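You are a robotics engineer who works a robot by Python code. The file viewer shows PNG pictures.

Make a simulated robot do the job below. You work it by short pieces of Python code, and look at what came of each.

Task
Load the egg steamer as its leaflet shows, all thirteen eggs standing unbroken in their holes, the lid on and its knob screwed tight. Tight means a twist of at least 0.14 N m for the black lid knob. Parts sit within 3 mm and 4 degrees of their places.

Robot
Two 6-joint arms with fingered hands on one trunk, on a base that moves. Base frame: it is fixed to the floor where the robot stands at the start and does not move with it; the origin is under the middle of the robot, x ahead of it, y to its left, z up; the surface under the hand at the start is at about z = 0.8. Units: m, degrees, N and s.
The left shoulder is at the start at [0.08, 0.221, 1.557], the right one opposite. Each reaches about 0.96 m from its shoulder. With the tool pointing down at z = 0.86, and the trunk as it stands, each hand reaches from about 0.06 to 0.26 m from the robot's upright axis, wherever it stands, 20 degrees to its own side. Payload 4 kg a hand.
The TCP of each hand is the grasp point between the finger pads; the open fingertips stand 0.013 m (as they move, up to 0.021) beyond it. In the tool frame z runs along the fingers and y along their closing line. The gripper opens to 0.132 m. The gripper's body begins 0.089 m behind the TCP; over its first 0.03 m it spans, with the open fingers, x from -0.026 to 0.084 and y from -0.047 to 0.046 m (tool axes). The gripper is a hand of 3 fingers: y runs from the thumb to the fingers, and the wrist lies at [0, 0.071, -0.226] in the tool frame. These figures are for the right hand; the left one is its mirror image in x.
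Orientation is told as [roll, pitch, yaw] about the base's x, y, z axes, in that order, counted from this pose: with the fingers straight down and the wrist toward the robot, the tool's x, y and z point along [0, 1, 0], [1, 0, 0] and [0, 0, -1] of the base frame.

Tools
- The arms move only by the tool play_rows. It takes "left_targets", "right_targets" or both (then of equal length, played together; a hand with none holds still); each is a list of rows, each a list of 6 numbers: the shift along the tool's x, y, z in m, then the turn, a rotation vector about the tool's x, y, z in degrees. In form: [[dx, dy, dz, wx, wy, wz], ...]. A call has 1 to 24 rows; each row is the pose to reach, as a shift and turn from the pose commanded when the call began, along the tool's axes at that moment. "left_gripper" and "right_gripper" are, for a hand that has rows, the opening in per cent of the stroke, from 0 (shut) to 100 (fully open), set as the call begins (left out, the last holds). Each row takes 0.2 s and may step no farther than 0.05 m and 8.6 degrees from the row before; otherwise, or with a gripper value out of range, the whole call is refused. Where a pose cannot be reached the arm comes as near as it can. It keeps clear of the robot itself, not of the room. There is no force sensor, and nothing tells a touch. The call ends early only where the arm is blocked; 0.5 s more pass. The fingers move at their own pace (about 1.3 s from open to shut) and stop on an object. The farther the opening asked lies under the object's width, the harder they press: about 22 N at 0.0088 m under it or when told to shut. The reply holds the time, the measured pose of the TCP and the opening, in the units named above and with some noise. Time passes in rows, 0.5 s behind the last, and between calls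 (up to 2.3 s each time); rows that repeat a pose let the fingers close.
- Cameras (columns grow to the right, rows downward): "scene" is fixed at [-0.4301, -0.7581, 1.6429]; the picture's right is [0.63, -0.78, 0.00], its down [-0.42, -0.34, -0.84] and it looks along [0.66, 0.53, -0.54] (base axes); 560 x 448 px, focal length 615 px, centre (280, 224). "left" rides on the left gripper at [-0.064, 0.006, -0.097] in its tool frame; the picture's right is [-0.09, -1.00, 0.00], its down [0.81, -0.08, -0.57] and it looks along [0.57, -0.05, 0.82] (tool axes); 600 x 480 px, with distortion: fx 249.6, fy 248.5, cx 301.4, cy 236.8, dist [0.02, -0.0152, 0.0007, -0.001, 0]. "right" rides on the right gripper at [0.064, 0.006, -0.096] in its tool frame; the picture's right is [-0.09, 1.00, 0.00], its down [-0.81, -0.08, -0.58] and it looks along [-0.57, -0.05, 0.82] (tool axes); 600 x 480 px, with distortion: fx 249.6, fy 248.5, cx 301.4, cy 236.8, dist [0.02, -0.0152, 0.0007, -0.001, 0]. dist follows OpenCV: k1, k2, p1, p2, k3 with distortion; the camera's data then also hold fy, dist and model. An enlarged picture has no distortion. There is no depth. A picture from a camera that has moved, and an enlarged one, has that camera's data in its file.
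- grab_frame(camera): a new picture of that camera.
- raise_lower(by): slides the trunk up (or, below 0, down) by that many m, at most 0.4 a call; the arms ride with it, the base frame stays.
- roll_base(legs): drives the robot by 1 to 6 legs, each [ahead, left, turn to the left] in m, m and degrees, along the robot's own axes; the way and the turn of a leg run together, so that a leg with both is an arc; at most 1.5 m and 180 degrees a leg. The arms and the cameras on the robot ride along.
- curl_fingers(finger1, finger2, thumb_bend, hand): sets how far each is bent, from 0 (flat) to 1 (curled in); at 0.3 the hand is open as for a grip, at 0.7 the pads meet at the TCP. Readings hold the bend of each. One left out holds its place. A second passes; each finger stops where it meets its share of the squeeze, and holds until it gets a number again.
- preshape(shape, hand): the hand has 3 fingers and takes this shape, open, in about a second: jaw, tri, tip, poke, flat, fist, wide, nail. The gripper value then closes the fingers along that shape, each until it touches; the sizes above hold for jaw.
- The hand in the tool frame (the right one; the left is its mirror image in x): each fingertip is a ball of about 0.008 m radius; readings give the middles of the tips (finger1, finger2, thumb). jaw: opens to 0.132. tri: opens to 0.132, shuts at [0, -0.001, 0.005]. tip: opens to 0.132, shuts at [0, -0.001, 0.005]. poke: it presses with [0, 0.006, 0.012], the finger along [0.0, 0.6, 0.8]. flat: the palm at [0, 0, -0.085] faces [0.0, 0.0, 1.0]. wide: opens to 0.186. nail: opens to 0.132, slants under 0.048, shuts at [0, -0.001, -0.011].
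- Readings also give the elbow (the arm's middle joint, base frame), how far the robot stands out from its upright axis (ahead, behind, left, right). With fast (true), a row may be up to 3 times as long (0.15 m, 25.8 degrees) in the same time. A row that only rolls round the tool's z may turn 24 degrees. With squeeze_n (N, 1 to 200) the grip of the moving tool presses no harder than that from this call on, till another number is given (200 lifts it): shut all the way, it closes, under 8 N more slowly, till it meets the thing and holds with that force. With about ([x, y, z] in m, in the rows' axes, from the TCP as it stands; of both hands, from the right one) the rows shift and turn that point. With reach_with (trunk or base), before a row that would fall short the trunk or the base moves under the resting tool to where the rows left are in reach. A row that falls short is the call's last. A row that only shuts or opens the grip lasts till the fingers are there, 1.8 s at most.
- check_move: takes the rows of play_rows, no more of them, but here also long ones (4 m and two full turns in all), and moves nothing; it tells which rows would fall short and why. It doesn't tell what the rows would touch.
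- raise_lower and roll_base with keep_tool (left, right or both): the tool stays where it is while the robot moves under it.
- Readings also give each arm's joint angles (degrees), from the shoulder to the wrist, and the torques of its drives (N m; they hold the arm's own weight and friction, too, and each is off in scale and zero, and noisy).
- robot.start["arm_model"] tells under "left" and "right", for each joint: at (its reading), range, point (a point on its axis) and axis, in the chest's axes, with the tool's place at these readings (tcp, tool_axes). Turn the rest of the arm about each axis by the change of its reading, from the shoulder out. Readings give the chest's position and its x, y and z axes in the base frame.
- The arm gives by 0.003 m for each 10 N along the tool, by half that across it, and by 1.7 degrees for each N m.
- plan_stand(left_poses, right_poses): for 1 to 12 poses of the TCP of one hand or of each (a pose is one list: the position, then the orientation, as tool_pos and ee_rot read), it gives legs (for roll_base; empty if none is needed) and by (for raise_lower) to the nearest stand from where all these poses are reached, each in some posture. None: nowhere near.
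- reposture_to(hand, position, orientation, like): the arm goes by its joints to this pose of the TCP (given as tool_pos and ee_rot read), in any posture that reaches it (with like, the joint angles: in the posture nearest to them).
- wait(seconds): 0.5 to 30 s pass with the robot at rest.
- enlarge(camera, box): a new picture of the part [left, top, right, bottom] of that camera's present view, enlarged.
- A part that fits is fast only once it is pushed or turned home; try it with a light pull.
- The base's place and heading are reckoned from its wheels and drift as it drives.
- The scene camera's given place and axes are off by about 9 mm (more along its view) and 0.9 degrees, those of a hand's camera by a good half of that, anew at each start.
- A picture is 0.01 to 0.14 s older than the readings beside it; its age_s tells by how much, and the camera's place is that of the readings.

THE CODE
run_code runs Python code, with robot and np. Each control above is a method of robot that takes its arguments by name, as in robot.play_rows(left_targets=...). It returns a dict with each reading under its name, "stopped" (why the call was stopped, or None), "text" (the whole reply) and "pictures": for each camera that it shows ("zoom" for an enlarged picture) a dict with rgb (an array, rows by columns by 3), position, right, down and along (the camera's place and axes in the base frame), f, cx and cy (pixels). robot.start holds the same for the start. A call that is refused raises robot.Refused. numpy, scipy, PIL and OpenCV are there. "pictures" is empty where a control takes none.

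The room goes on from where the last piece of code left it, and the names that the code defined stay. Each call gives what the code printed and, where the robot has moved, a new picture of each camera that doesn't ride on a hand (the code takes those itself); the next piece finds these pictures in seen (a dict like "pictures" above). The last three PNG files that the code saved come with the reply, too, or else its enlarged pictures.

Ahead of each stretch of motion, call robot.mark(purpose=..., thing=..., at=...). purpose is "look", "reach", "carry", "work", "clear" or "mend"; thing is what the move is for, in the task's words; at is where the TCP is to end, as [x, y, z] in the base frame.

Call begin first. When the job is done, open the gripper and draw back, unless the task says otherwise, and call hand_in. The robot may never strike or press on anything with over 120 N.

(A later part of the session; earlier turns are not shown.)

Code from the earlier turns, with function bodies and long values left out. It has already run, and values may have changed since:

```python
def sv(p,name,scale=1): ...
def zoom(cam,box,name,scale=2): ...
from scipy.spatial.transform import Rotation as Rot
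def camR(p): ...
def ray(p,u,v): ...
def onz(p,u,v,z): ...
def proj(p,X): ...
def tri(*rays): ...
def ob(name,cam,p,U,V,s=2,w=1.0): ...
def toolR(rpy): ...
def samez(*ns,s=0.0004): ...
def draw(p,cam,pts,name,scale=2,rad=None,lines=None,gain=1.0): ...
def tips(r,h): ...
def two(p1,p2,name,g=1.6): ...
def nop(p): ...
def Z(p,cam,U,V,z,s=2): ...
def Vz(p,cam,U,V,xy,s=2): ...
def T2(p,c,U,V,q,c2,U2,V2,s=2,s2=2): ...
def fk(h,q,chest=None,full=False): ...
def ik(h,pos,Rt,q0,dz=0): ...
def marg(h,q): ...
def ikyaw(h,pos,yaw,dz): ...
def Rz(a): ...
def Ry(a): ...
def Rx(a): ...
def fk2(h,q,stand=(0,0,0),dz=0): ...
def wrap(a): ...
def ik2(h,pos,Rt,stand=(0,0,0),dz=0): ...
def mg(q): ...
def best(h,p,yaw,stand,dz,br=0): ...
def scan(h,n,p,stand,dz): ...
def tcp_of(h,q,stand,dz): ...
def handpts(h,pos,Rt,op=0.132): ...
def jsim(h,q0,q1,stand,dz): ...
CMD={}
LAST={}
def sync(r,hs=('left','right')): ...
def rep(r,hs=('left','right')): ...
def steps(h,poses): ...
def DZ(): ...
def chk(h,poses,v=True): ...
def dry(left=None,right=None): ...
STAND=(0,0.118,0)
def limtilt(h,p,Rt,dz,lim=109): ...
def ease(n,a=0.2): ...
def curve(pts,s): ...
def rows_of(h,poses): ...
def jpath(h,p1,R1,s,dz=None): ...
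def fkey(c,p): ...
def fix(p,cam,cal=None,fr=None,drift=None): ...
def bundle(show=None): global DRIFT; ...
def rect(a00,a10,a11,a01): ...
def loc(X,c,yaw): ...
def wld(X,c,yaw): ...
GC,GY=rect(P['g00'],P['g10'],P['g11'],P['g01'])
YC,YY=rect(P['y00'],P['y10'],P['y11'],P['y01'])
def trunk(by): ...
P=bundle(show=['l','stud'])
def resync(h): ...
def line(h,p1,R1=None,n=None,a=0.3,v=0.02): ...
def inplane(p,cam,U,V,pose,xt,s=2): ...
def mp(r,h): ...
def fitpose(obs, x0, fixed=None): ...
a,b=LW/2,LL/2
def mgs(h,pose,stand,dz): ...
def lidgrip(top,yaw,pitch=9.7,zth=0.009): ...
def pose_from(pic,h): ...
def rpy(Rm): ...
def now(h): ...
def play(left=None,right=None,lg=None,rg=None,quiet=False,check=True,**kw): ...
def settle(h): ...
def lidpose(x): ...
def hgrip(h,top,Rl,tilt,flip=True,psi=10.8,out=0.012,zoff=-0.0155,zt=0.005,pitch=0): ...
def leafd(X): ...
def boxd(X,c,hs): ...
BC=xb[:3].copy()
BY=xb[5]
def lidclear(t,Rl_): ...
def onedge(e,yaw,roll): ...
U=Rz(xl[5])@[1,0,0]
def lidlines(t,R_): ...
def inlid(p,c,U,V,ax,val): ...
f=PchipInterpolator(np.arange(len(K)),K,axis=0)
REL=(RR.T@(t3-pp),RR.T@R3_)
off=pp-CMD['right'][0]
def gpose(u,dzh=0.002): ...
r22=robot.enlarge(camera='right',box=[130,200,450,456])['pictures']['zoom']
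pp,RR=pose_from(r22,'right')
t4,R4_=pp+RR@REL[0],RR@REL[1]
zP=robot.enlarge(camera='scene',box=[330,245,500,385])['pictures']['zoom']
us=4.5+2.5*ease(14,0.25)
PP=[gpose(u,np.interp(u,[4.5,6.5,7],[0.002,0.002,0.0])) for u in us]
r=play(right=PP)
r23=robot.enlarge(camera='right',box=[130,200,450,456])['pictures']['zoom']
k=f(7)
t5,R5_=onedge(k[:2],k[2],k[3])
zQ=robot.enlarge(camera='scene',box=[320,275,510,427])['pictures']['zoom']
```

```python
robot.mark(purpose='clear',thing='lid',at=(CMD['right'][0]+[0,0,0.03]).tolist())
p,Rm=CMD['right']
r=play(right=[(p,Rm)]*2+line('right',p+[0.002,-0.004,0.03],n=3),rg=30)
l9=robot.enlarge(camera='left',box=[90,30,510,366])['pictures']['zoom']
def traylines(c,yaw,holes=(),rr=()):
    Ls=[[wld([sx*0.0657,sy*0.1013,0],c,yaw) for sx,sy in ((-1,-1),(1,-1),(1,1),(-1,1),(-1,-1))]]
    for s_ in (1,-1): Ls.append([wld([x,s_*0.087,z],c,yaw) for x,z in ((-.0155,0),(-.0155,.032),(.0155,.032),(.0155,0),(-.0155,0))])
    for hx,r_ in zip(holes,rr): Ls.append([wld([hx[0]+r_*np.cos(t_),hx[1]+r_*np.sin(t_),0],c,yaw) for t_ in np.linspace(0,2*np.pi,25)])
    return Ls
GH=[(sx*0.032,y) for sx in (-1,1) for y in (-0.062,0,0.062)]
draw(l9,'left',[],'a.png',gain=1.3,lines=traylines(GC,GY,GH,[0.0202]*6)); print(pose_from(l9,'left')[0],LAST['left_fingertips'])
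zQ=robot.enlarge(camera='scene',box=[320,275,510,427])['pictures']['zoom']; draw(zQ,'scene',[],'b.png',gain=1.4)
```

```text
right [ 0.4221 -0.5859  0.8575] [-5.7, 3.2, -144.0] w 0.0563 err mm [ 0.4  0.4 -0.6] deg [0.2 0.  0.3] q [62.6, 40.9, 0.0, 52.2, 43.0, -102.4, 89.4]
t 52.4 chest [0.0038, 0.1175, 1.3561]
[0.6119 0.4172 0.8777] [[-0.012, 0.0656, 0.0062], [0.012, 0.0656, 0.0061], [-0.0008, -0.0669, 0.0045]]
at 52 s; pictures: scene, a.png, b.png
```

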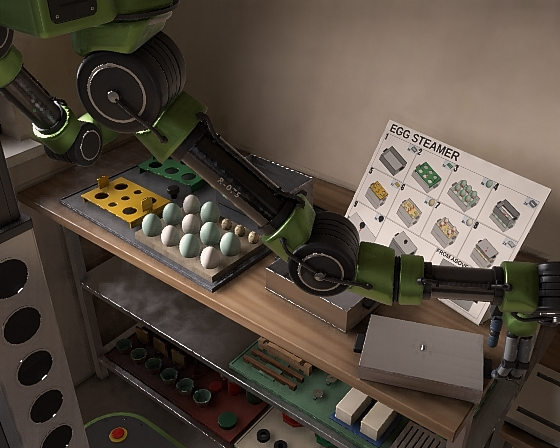

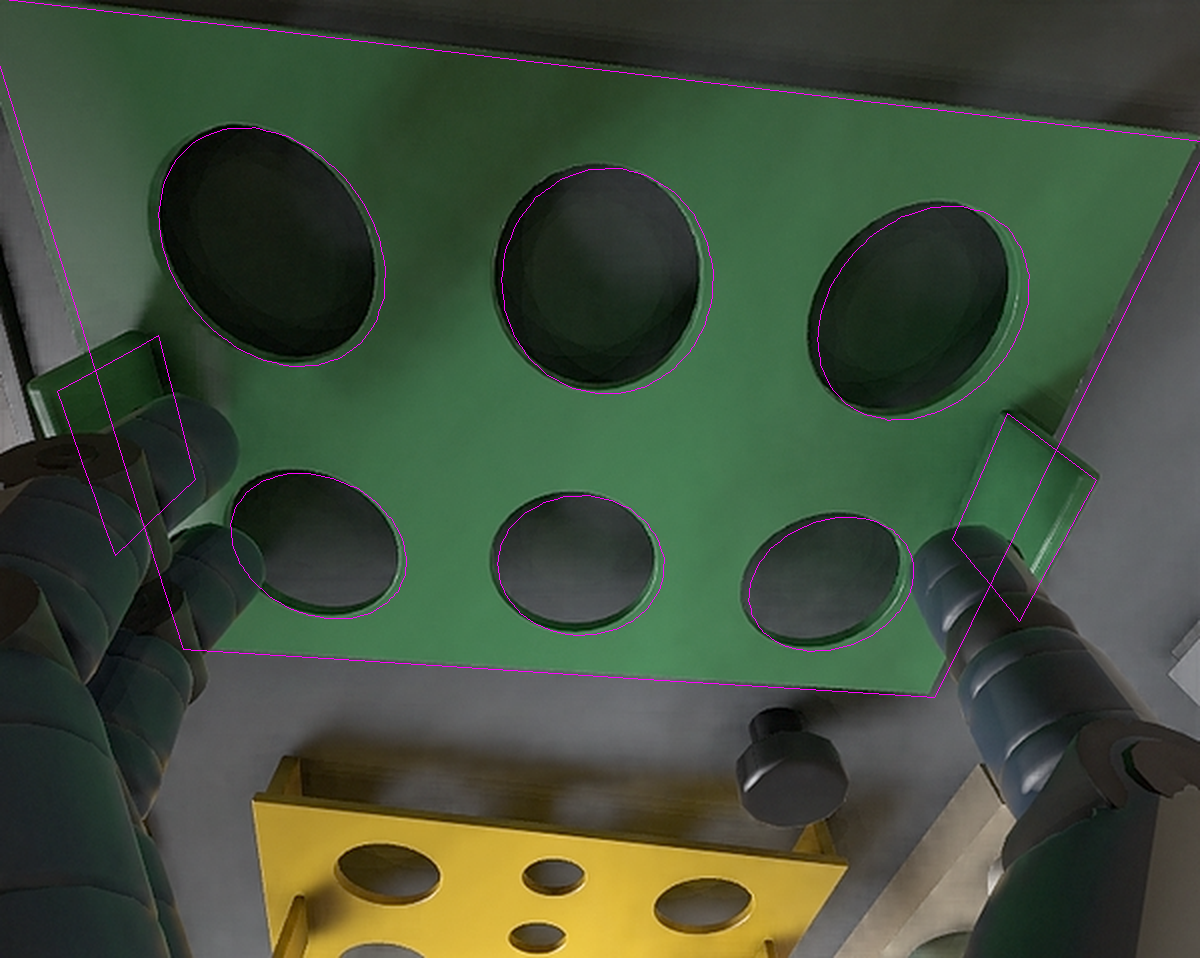

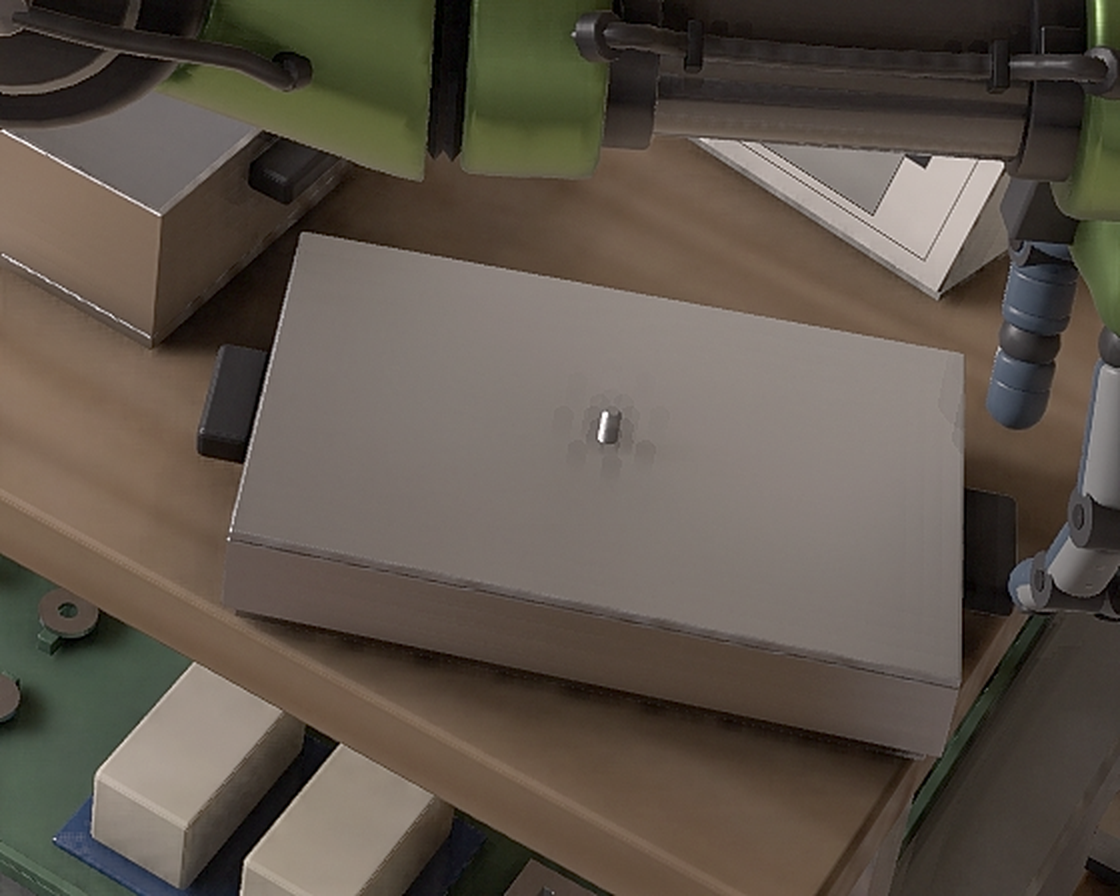

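```python
CMD['left']=pose_from(l9,'left')
tg=np.array([0.6138,0.4184,0.8515]); 
robot.mark(purpose='reach',thing='green tray',at=tg.tolist())
r=play(left=line('left',tg,toolR([0,0,90+GY]),n=4),lg=69)
r=play(left=[CMD['left']]*3,lg=78,squeeze_n=200); print(r['left_fingertips'],r['left_joint torques'])
l10=robot.enlarge(camera='left',box=[60,100,540,420])['pictures']['zoom']; draw(l10,'left',[],'a.png',gain=1.5)
zR=robot.enlarge(camera='scene',box=[130,120,240,208])['pictures']['zoom']; draw(zR,'scene',[],'b.png',gain=1.6)
```

```text
left [0.6141 0.4173 0.8523] [0.1, 0.0, 94.2] w 0.1286 err mm [ 0.3 -1.1  0.8] deg [-0.   0.1  0.4] q [15.9, 27.1, 0.0, 75.8, 41.3, -107.2, 89.5]
t 54.4 chest [0.0038, 0.1175, 1.3561]
left [0.6141 0.4173 0.8524] [-0.1, 0.3, 94.2] w 0.1413 err mm [ 0.3 -1.1  0.9] deg [-0.3 -0.1  0.4] q [15.9, 27.1, 0.0, 75.7, 41.5, -107.3, 89.4]
t 55.9 chest [0.0037, 0.1174, 1.3561]
[[-0.0123, 0.0786, 0.0024], [0.0126, 0.0774, 0.0028], [0.0002, -0.0786, 0.0025]] [-0.2, 17.81, 0.59, 8.11, 0.71, 0.13, -0.13]
at 56 s; pictures: scene, a.png, b.png
```

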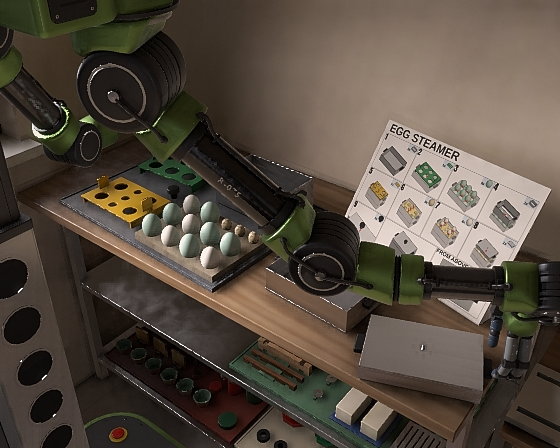

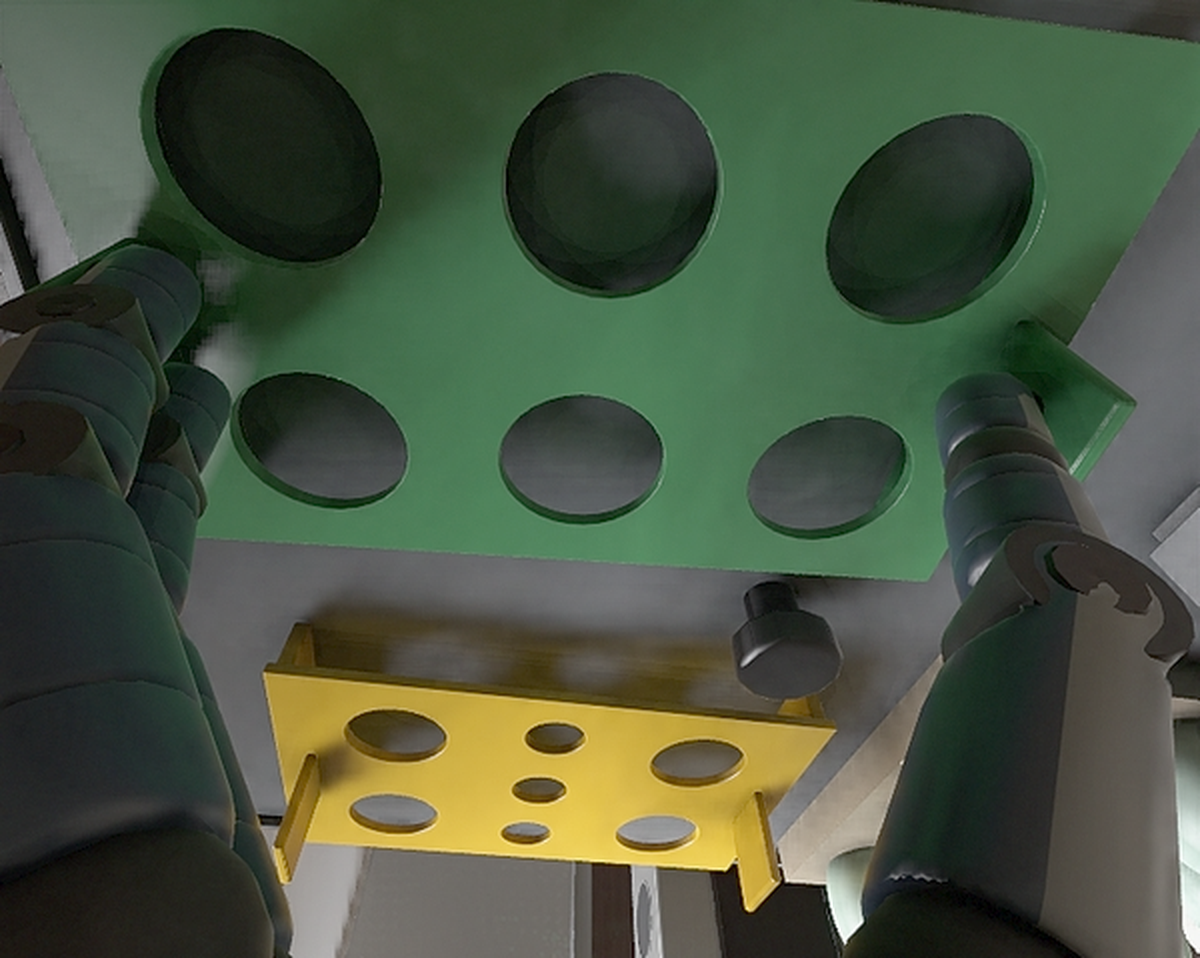

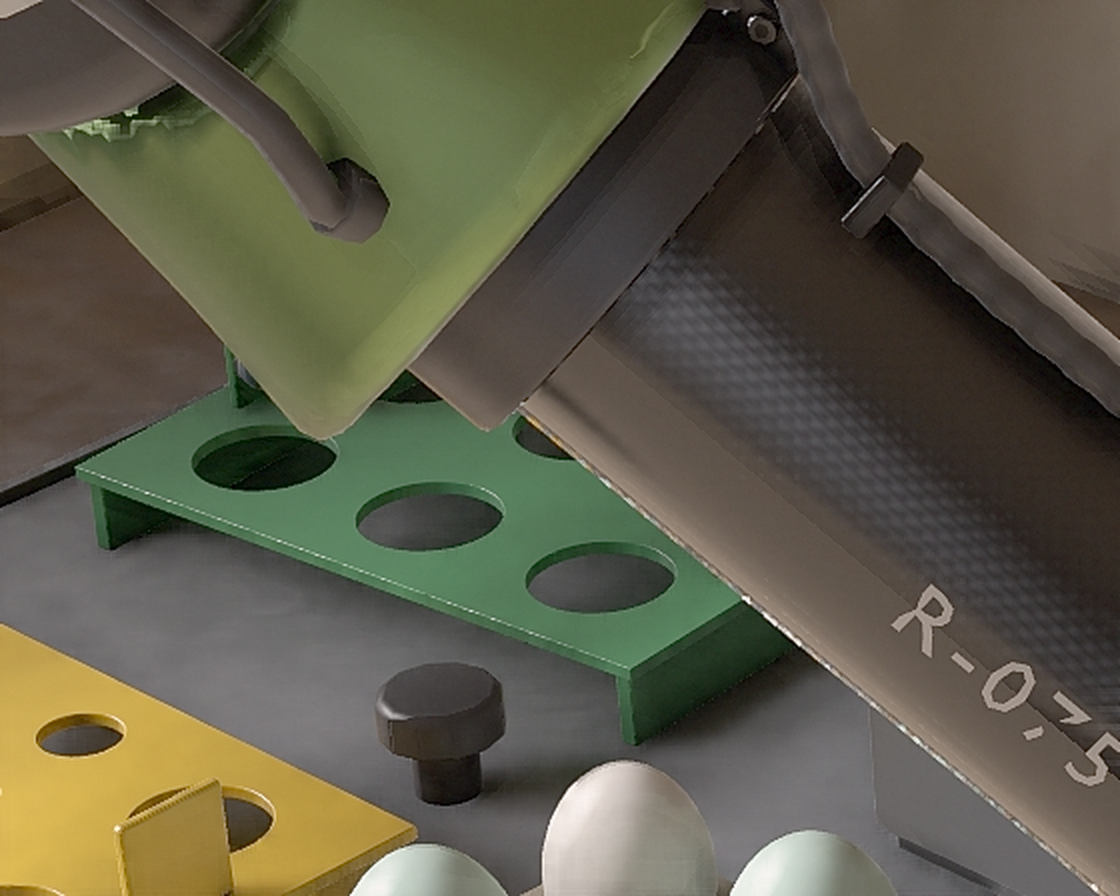

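```python
robot.mark(purpose='carry',thing='green tray',at=[0.432,-0.208,0.848])
r=play(left=line('left',CMD['left'][0]+[0,0,0.009],n=3)); print(r['left_fingertips'],r['left_joint torques'])
l11=robot.enlarge(camera='left',box=[60,100,540,420])['pictures']['zoom']; draw(l11,'left',[],'a.png',gain=1.5)
zR=robot.enlarge(camera='scene',box=[130,120,240,208])['pictures']['zoom']; draw(zR,'scene',[],'b.png',gain=1.6)
```

```text
left [0.6129 0.4166 0.861 ] [0.0, 0.0, 94.2] w 0.1432 err mm [-0.9 -1.8  0.5] deg [-0.   0.   0.4] q [15.8, 27.3, 0.0, 77.0, 41.6, -108.2, 90.4]
t 57.1 chest [0.004, 0.1176, 1.3561]
[[-0.012, 0.0794, 0.0021], [0.0119, 0.0793, 0.0038], [0.0002, -0.0786, 0.0025]] [-0.05, 18.78, 0.72, 8.89, 0.85, -0.02, -0.14]
at 57 s; pictures: scene, a.png, b.png
```

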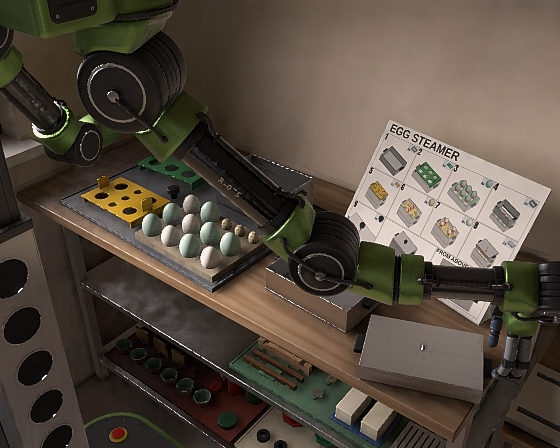

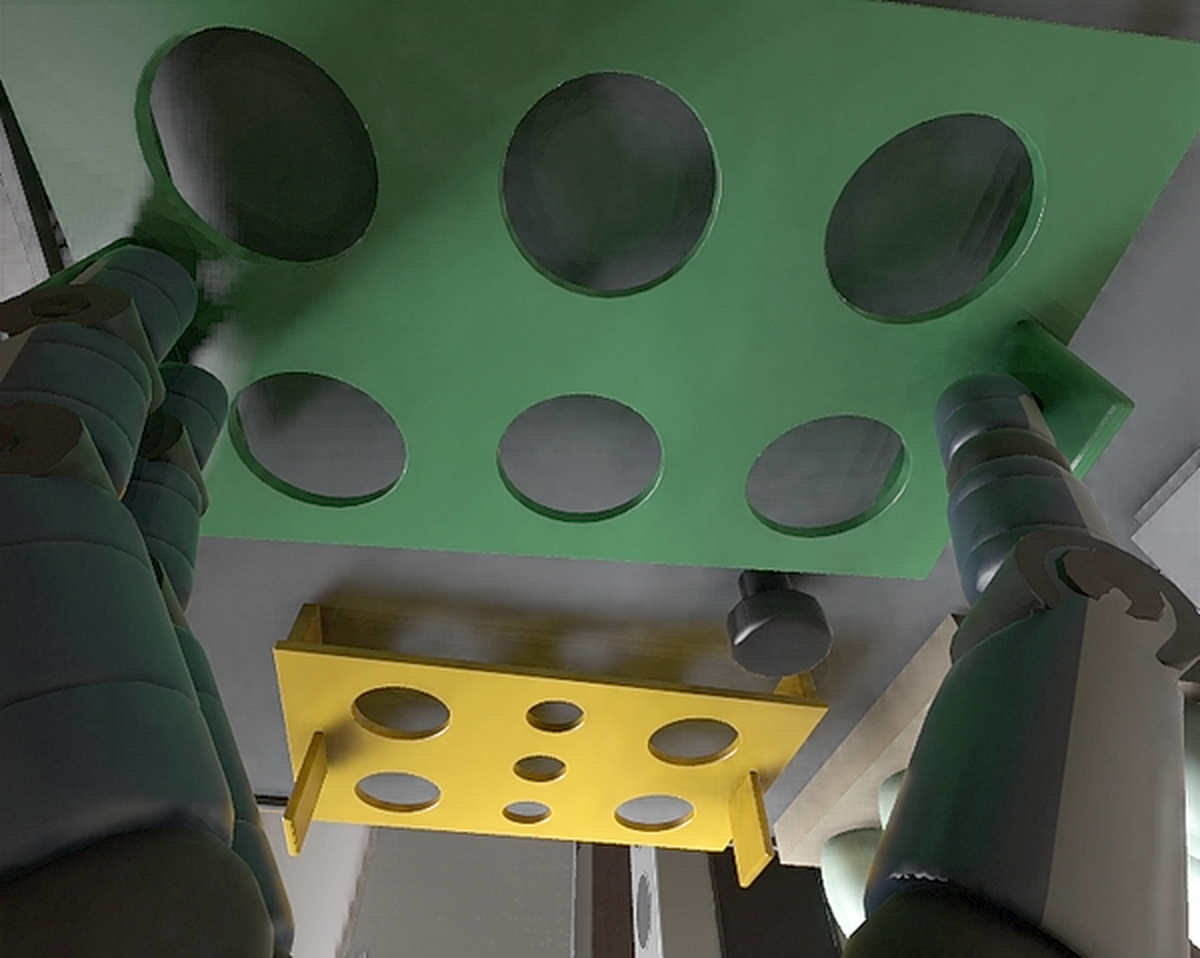

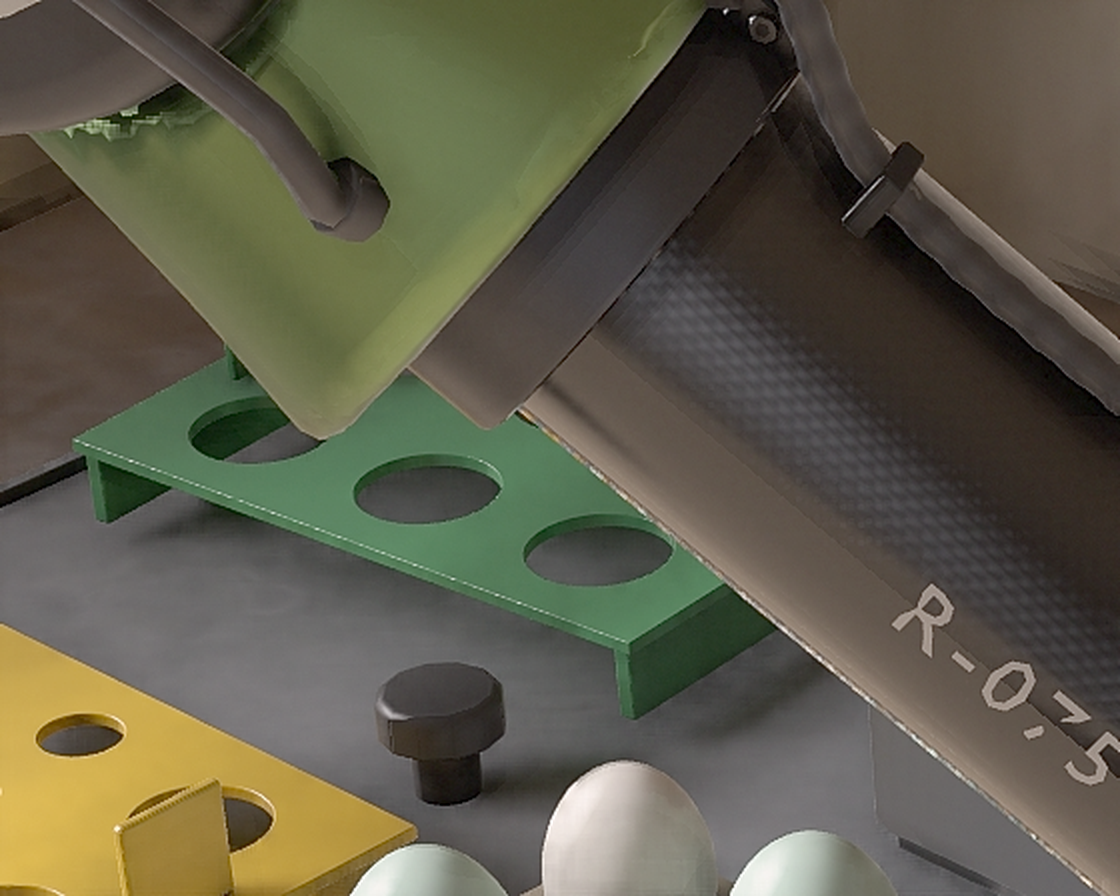

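```python
r=trunk(0.08)
l12=robot.enlarge(camera='left',box=[60,100,540,420])['pictures']['zoom']
d=np.abs(l12['rgb'][:250].astype(float)-l11['rgb'][:250]); 
settle('left'); p,Rm=CMD['left']
end=np.array([BC[0],BC[1],0.918])
pts=[p,[0.612,0.385,0.966],[0.60,0.15,0.970],[0.53,-0.08,0.962],[0.445,-0.195,0.94],end]
s=ease(22,0.25); X=curve(pts,s)
LP=[(x,toolR([0,0,94+(90+BY-94)*u])) for x,u in zip(X,s)]; chk('left',LP)
print(r['left_width'],r['left_fingertips']); draw(l12,'left',[],'a.png',gain=1.5); dry(LP)
```

```text
left [0.6139 0.417  0.9405] [0.0, 0.0, 94.2] w 0.1411 err mm [ 0.1 -1.4  0. ] deg [-0.   0.   0.4] q [15.9, 27.3, 0.0, 77.2, 41.6, -108.4, 90.5]
right [ 0.4224 -0.5854  0.9365] [-5.7, 3.2, -144.0] w 0.0563 err mm [ 0.7  0.9 -1.6] deg [0.2 0.  0.3] q [62.6, 40.9, 0.0, 52.5, 43.1, -102.6, 89.6]
t 58.8 chest [0.0049, 0.1174, 1.4335]
left n 22 step [0.042 0.423] margins [6, 6, 5, 6, 7, 9, 12, 14, 17, 20, 23, 25, 28, 31, 34, 37, 39, 37, 36, 36, 36, 36]
0.1411 [[-0.0119, 0.0777, 0.0034], [0.0131, 0.0775, 0.0027], [-0.0003, -0.08, 0.0024]]
every row is in reach
left fingertips at the last pose, as now bent (base frame): [[0.446, -0.131, 0.919], [0.422, -0.13, 0.919], [0.426, -0.288, 0.921]]
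at 59 s; pictures: scene, a.png
```

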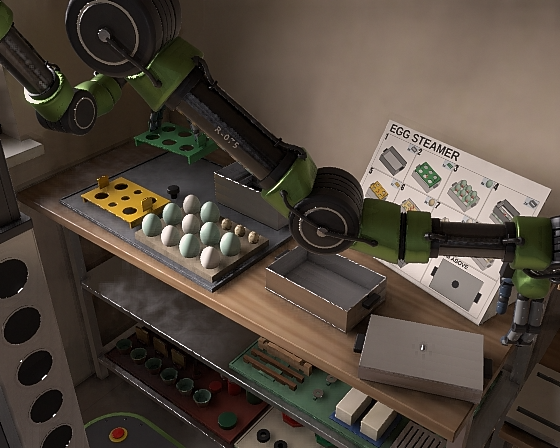

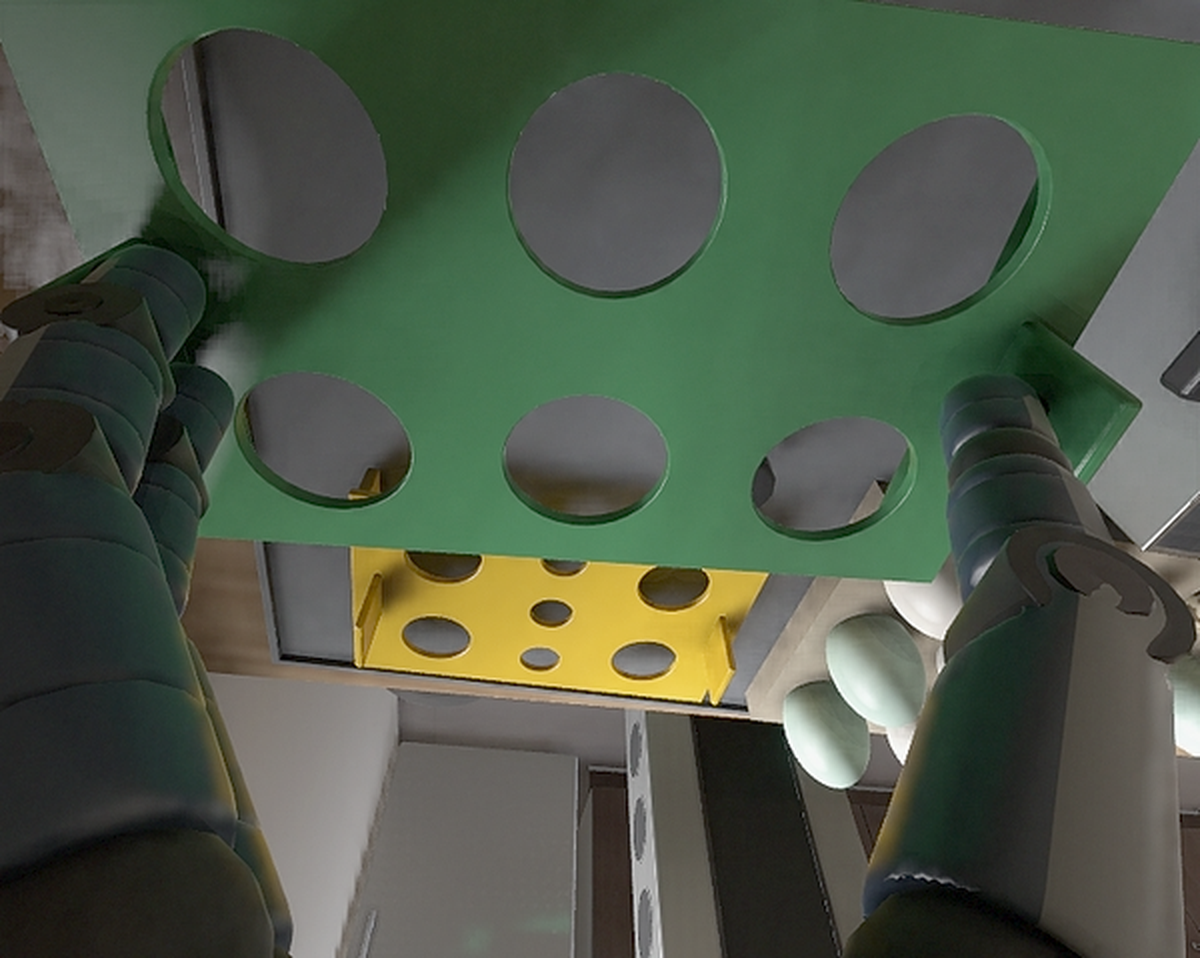

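```python
zS=robot.enlarge(camera='scene',box=[258,232,394,341])['pictures']['zoom']
def boxlines(c,yaw,h=0.0595,inner=True):
    Ls=[[wld([sx*a,sy*b,z],c,yaw) for sx,sy in ((-1,-1),(1,-1),(1,1),(-1,1),(-1,-1))] for z in (0,-h)]
    return Ls
draw(zS,'scene',[],'b.png',gain=1.3,lines=boxlines(BC,BY))
r=play(left=LP); print(r['left_fingertips'])
L6=robot.grab_frame(camera='left')['pictures']['left']; draw(L6,'left',[],'a.png',gain=1.4,lines=boxlines(BC,BY))
zT=robot.enlarge(camera='scene',box=[258,215,404,335])['pictures']['zoom']; draw(zT,'scene',[],'c.png',gain=1.3)
```

```text
left [ 0.4313 -0.2081  0.923 ] [0.3, 0.4, 87.3] w 0.1465 err mm [-0.5 -0.1  5. ] deg [-0.4  0.3  0.3] q [-53.3, 34.8, 0.0, 61.7, 27.1, -65.7, 136.1]
t 63.9 chest [0.0034, 0.1157, 1.4357]
[[-0.0113, 0.0806, 0.0008], [0.012, 0.0803, 0.0021], [-0.0001, -0.0815, 0.0003]]
at 64 s; pictures: scene, b.png, a.png, c.png
```

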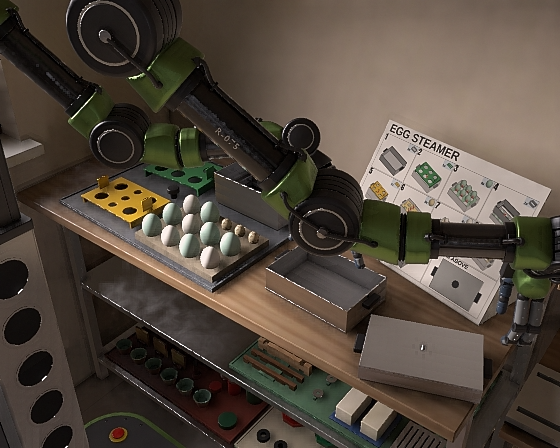

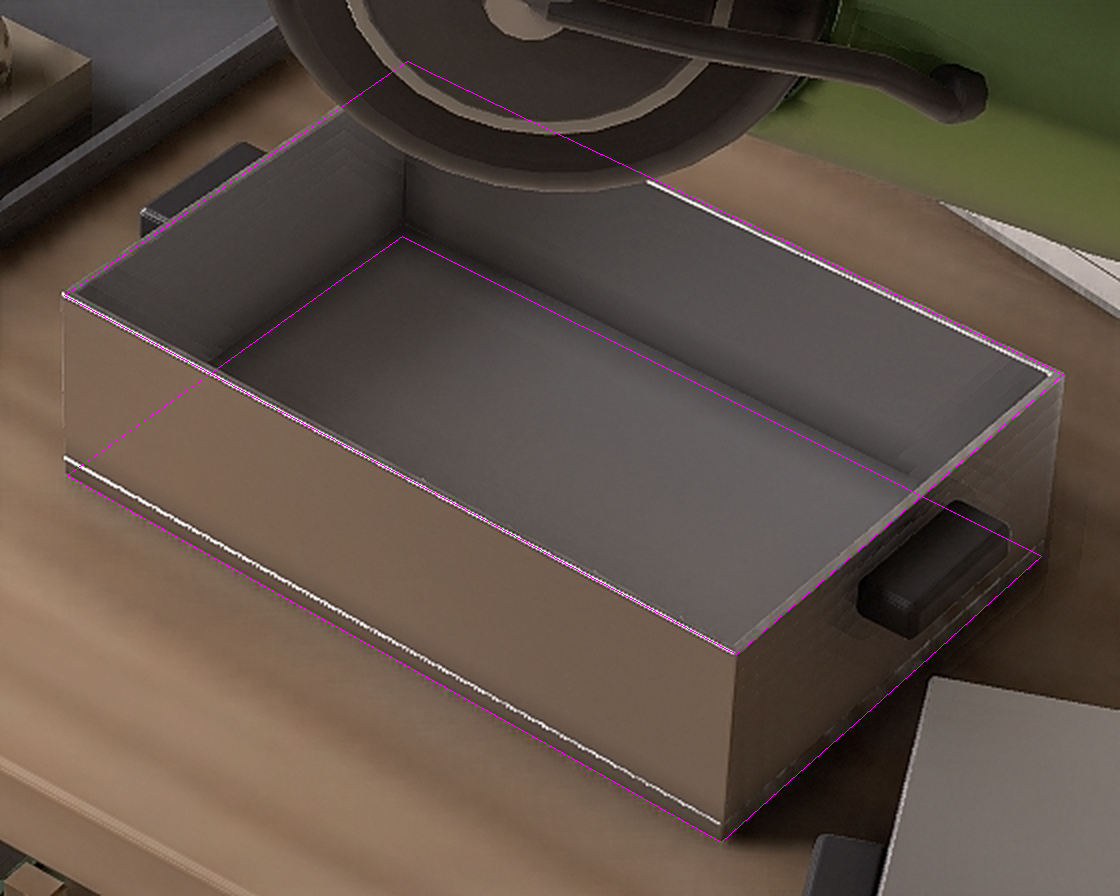

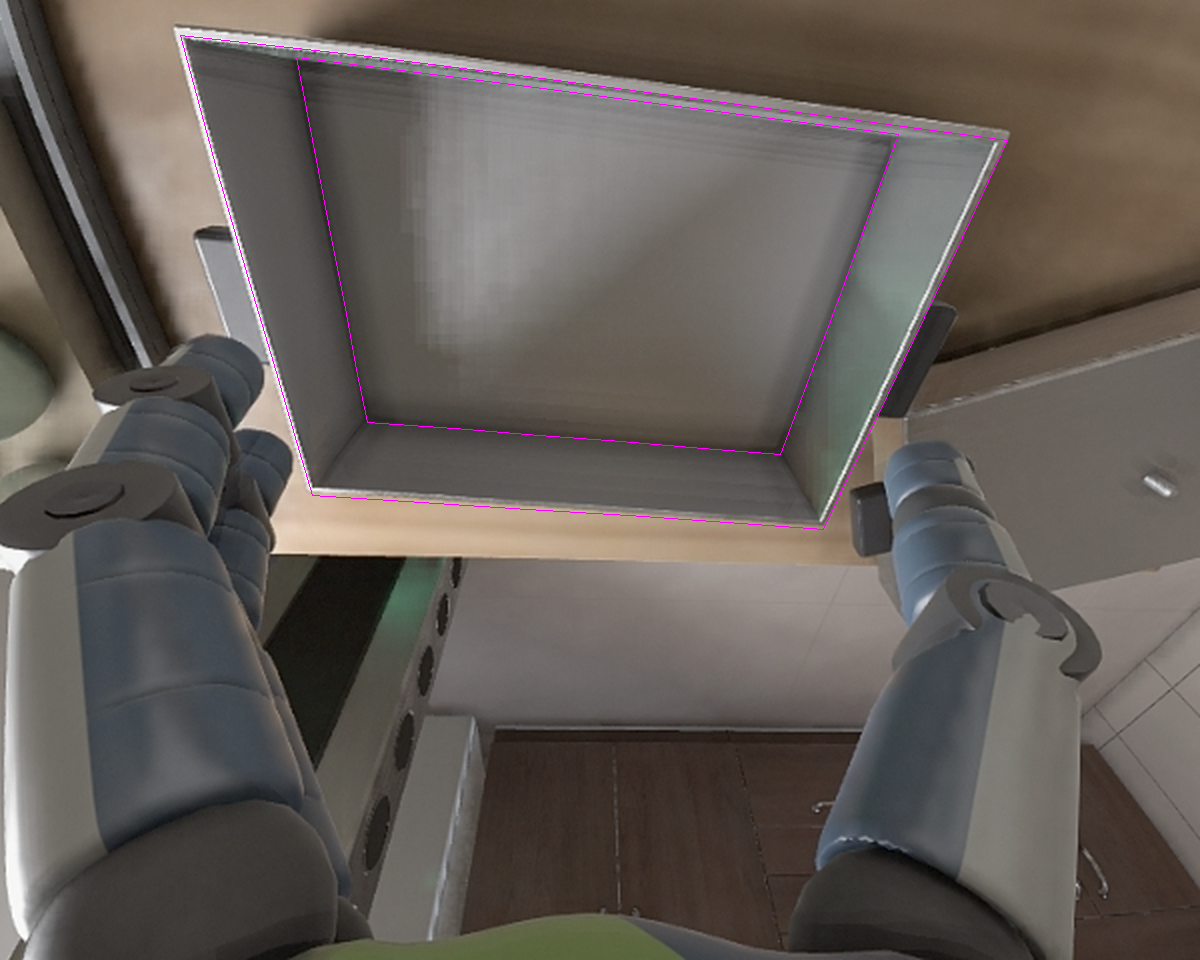

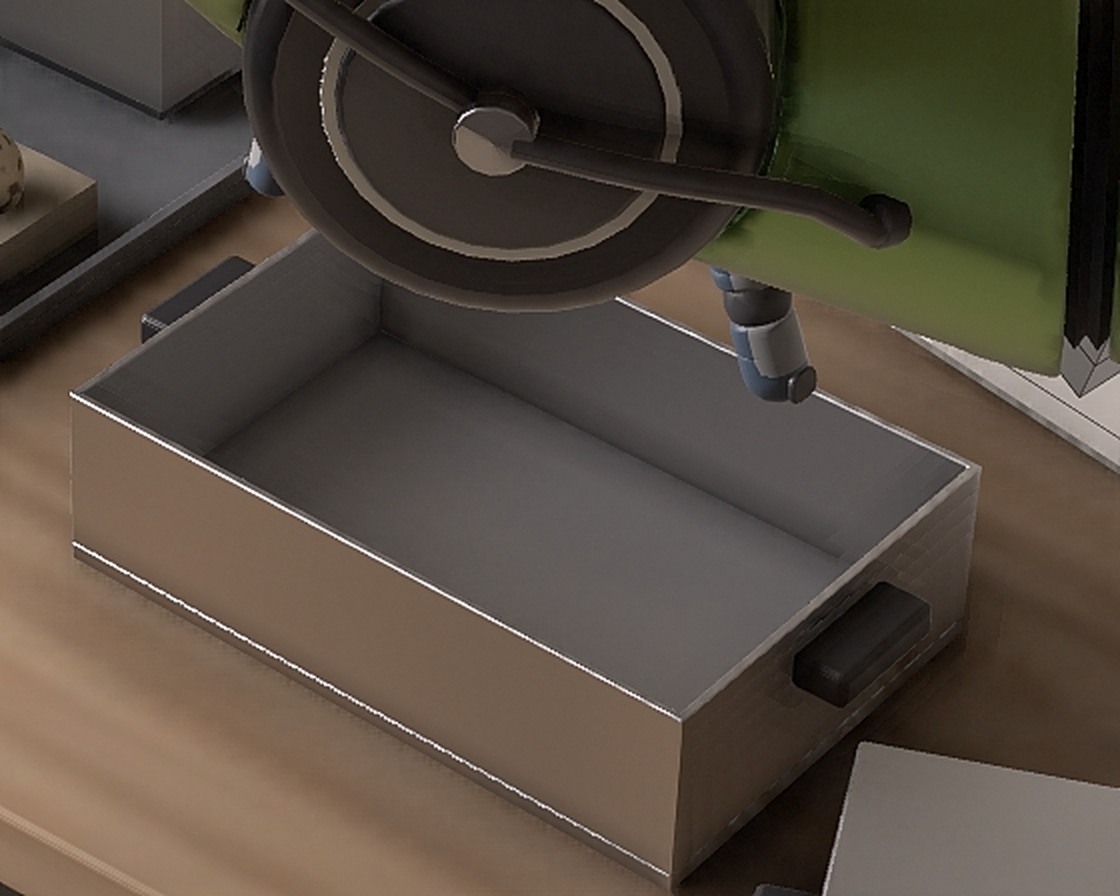

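```python
zU=robot.enlarge(camera='scene',box=[70,135,240,260])['pictures']['zoom']
draw(zU,'scene',[P['knob'],P['t01'],P['y10'],P['y11']],'a.png',gain=1.5,lines=traylines(GC,GY))
print(r['text'])
```

```text
clock: 63.9
left_tool_pos: [0.4313, -0.2081, 0.923]
left_ee_rot: [0.3, 0.4, 87.3]
left_width: 0.1465
left_shape: wide
left_bend: [0.24, 0.24, 0.31]
left_fingertips: [[-0.0113, 0.0806, 0.0008], [0.012, 0.0803, 0.0021], [-0.0001, -0.0815, 0.0003]]
left_joint angles: [-53.3, 34.8, 0.0, 61.7, 27.1, -65.7, 136.1]
left_joint torques: [-0.43, 20.8, 0.71, 8.83, 0.66, 0.56, -0.19]
left_elbow: [0.2245, 0.1423, 1.1481]
right_tool_pos: [0.4223, -0.5857, 0.9368]
right_ee_rot: [-5.7, 3.2, -144.0]
right_width: 0.0563
right_shape: wide
right_bend: [0.53, 0.53, 0.53]
right_fingertips: [[0.0115, 0.0354, 0.0044], [-0.0123, 0.0354, 0.0047], [0.0004, -0.0369, 0.005]]
right_joint angles: [62.4, 40.6, 0.0, 53.3, 43.1, -102.8, 90.0]
right_joint torques: [-0.01, 20.57, 0.58, 6.94, 0.57, -0.11, -0.05]
right_elbow: [0.2059, -0.3443, 1.1777]
left joints allow a turn about the tool's z of: [60.0, -30.0]
trunk travel left (down, up): [-0.689, 0.151]
robot x, y, heading: [0.0001, 0.116, -0.1]
stands out: [0.52, 0.29, 0.317, 0.835]
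chest position: [0.0034, 0.1157, 1.4357]
chest axes: [[1.0, -0.0002, -0.0021], [0.0002, 1.0, 0.0028], [0.0021, -0.0028, 1.0]]
at 64 s; pictures: a.png
```

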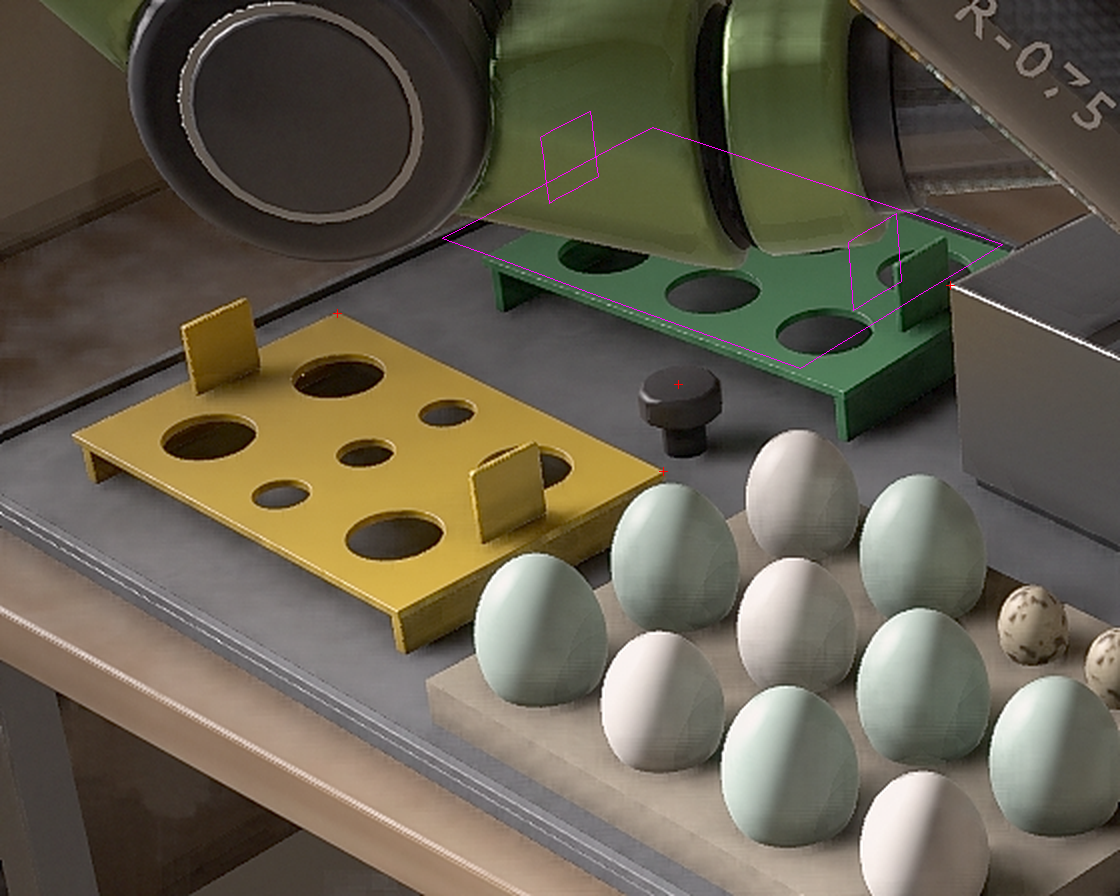

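```python
ta,tb=0.0657,0.1013
xg=fitpose([(zU,'scene',843,392,[-ta,-tb,0]),(zU,'scene',484,258,[-ta,tb,0]),(zU,'scene',713,291,[-0.032,0,0]),(zU,'scene',824,331,[-0.032,-0.062,0]),(zU,'scene',946,238,[0.0155,-0.0885,0.032]),(zU,'scene',896,263,[-0.0155,-0.0885,0.032])],[0.61,0.39,0.834,0,0,3],{2:(0.8344,0.0001),3:(0,0.02),4:(0,0.02)})
GC2,GY2=xg[:3].copy(),xg[5]
def tabgrip(h,top,yaw,lean=12,pitch=0,depth=0.007):
    s=1 if h=='left' else -1
    Rt=Rz(yaw)@Ry(-pitch)@Rx(s*lean)@toolR([0,0,90*s])
    c=wld([0,s*0.0885,0.032-depth],np.array(top,float),yaw)
    return c-Rt@np.array([0,-0.0005,0.0045]),Rt
def segd(p1,p2,q1,q2):
    A=np.linspace(p1,p2,15); B=np.linspace(q1,q2,15); return np.linalg.norm(A[:,None]-B[None],axis=2).min()
def armd(gl,gr,stand,dz):
    S=[]
    for h,g in (('left',gl),('right',gr)):
        o=ik2(h,*g,stand,dz)
        if not o: return -1
        sh,el,wr,_=fk2(h,o[0],stand,dz); S.append([sh,el,wr])
    return min(segd(S[0][i],S[0][i+1],S[1][j],S[1][j+1]) for i in (0,1) for j in (0,1))
places=[('green',GC2,GY2),('gup',GC2+[0,-0.02,0.11],3),('gmid',[.56,.1,.945],0),('gbup',[.432,-.208,.90],-3),('gb',[.432,-.208,.837],-3),('yel',YC,YY),('yup',YC+[0,0,.085],YY),('ymid',[.43,.1,.97],-2),('ybup',[.432,-.208,.985],-3),('yb',[.432,-.208,.925],-3)]
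print(' '*20,' '.join('%10s'%n for n,_,_ in places))
for lean,pt in ((12,0),(12,8)):
  for dz in (0.0,-0.04,-0.08,-0.12,-0.16):
    print('lean %d p %d dz %5.2f'%(lean,pt,dz),' '.join(mgs('left',tabgrip('left',p,y,lean,pt),STAND,dz)+'/'+mgs('right',tabgrip('right',p,y,lean,pt),STAND,dz)+'%3.0f'%(100*armd(tabgrip('left',p,y,lean,pt),tabgrip('right',p,y,lean,pt),STAND,dz)) for n,p,y in places))
```

```text
pose [ 0.6116  0.3887  0.8344 -0.0001  0.0012  3.2466] res mm [0.2 0.2 0.4 0.6 1.1 0.9]
                          green        gup       gmid       gbup         gb        yel        yup       ymid       ybup         yb
lean 12 p 0 dz  0.00  29/  .-100  18/  .-100  27/ 24 21  41/  9 19   ./ 19-100  19/ 39 19   6/ 33 19  20/ 19 21  35/ -3 19  39/  5 19
lean 12 p 0 dz -0.04  30/  .-100  12/ 22 21  21/ 18 21  38/  3 19  37/ 13 19  13/ 36 19  -0/ 30 19  14/ 13 21  33/-99 19  37/ -1 19
lean 12 p 0 dz -0.08  22/  .-100   6/ 37 21  15/ 13 21  36/ -3 19  40/  7 19   7/ 33 19  -6/ 29 19   8/  7 21  28/-99 19  34/ -6 19
lean 12 p 0 dz -0.12  16/  .-100   1/ 34 21  10/  8 21  34/ -8 19  37/  1 19   1/ 31 19 -99/ 27 19   2/  1 21  22/-99 19  31/-99 19
lean 12 p 0 dz -0.16  10/  .-100  -4/ 28 21   5/  2 21  28/-99 19  35/ -5 19  -5/ 29 19 -99/ 23 19  -4/ -5 21  17/-99 20  25/-99 19
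lean 12 p 8 dz  0.00  40/  .-100  22/ 29 21  32/ 30 21  38/ 14 18  30/ 24 18  24/ 34 18  11/ 30 18  27/ 27 21  34/  2 18  37/ 11 18
lean 12 p 8 dz -0.04  33/  .-100  16/ 42 21  26/ 24 21  36/  8 18  40/ 18 18  18/ 32 18   5/ 29 18  21/ 20 21  33/ -4 19  35/  5 18
lean 12 p 8 dz -0.08  26/  .-100  11/ 42 21  21/ 18 21  35/  3 18  37/ 12 18  12/ 30 18  -0/ 28 18  14/ 14 21  31/-99 19  34/ -1 18
lean 12 p 8 dz -0.12  20/ 22 21   6/ 36 21  15/ 13 21  33/ -3 19  35/  6 18   6/ 29 18  -6/ 27 18   8/  7 21  25/-99 19  32/ -7 19
lean 12 p 8 dz -0.16  14/ 38 21   1/ 30 21   9/  7 21  32/ -9 19  34/  0 18   0/ 28 18 -99/ 26 19   1/  1 21  20/-99 19  28/-99 19
at 64 s; pictures: none, as the robot has not moved
```

```python
def slerp(Ra,Rb,u): return Rot.from_rotvec(Rot.from_matrix(Rb@Ra.T).as_rotvec()*u).as_matrix()@Ra
gl=tabgrip('left',GC2,GY2,12,7); gr=tabgrip('right',GC2,GY2,12,7); print(gl[0],gr[0])
settle('left'); settle('right')
s=ease(24,0.17)
XR=curve([CMD['right'][0],[0.43,-0.50,0.955],[0.47,-0.2,0.96],[0.54,0.1,0.965],[0.60,0.27,0.96],gr[0]+[0,0.004,0.075]],s)
XL=curve([CMD['left'][0],[0.45,-0.16,0.95],[0.55,0.1,0.965],[0.60,0.40,0.955],gl[0]+[0,0,0.075]],ease(22,0.17))
RP=[(x,slerp(CMD['right'][1],gr[1],np.clip((u-0.1)/0.85,0,1))) for x,u in zip(XR,s)]
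LP=[(x,slerp(CMD['left'][1],gl[1],u)) for x,u in zip(XL,ease(22,0.17))]; LP+=[LP[-1]]*2
chk('left',LP); chk('right',RP); print([round(armd(a_,b_,STAND,DZ()),2) for a_,b_ in zip(LP,RP)])
robot.mark(purpose='mend',thing='green tray',at=gl[0].tolist())
r=play(LP,RP,lg=10,rg=10); print(r['left_fingertips'],r['right_fingertips'])
r=trunk(-0.028)
L7=robot.enlarge(camera='left',box=[150,80,600,440])['pictures']['zoom']; draw(L7,'left',[],'a.png',gain=1.4,lines=traylines(GC2,GY2,GH,[0.0202]*6))
R7=robot.enlarge(camera='right',box=[0,80,450,440])['pictures']['zoom']; draw(R7,'right',[],'b.png',gain=1.4,lines=traylines(GC2,GY2,GH,[0.0202]*6))
```

```text
[0.606  0.4766 0.8639] [0.616  0.3008 0.8639]
left n 24 step [0.04  0.864] margins [36, 36, 35, 36, 35, 32, 29, 26, 24, 21, 19, 17, 15, 13, 11, 10, 9, 8, 8, 8, 9, 9, 9, 9]
right n 24 step [0.046 3.533] margins [12, 11, 9, 7, 6, 5, 5, 6, 7, 9, 11, 13, 15, 17, 19, 20, 22, 24, 26, 30, 33, 38, 42, 44]
[np.float64(0.31), np.float64(0.31), np.float64(0.31), np.float64(0.33), np.float64(0.34), np.float64(0.35), np.float64(0.37), np.float64(0.38), np.float64(0.39), np.float64(0.4), np.float64(0.4), np.float64(0.39), np.float64(0.38), np.float64(0.36), np.float64(0.35), np.float64(0.33), np.float64(0.31), np.float64(0.3), np.float64(0.28), np.float64(0.26), np.float64(0.24), np.float64(0.22), np.float64(0.21), np.float64(0.2)]
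left [0.6082 0.4759 0.9414] [-7.0, -11.9, 94.3] w 0.018 err mm [ 2.2 -0.7  2.5] deg [-0.   0.2 -0.4] q [17.6, 23.3, 0.0, 85.3, 30.3, -107.1, 83.1]
right [0.621  0.3042 0.9369] [7.0, -12.3, -88.6] w 0.0182 err mm [ 5.  -0.6 -2. ] deg [-0.4  0.1 -0.4] q [-36.8, 45.7, 0.0, 46.0, 20.2, -71.1, 119.1]
t 70.1 chest [0.0051, 0.1194, 1.4346]
[[-0.0116, 0.0168, 0.005], [0.0122, 0.0172, 0.0051], [-0.0005, -0.0186, 0.0041]] [[0.0117, 0.0168, 0.0051], [-0.0114, 0.0179, 0.0054], [-0.0003, -0.0176, 0.0034]]
left [0.6091 0.4771 0.915 ] [-7.0, -11.9, 94.3] w 0.018 err mm [3.1 0.5 4.1] deg [-0.   0.2 -0.4] q [17.6, 23.3, 0.0, 85.1, 30.2, -106.9, 82.9]
right [0.6211 0.3031 0.9087] [6.9, -12.3, -88.6] w 0.0182 err mm [ 5.1 -1.7 -2.2] deg [-0.4  0.2 -0.4] q [-36.8, 45.8, 0.0, 45.6, 20.2, -70.9, 119.0]
t 71.0 chest [0.0051, 0.1202, 1.4079]
at 71 s; pictures: scene, a.png, b.png
```

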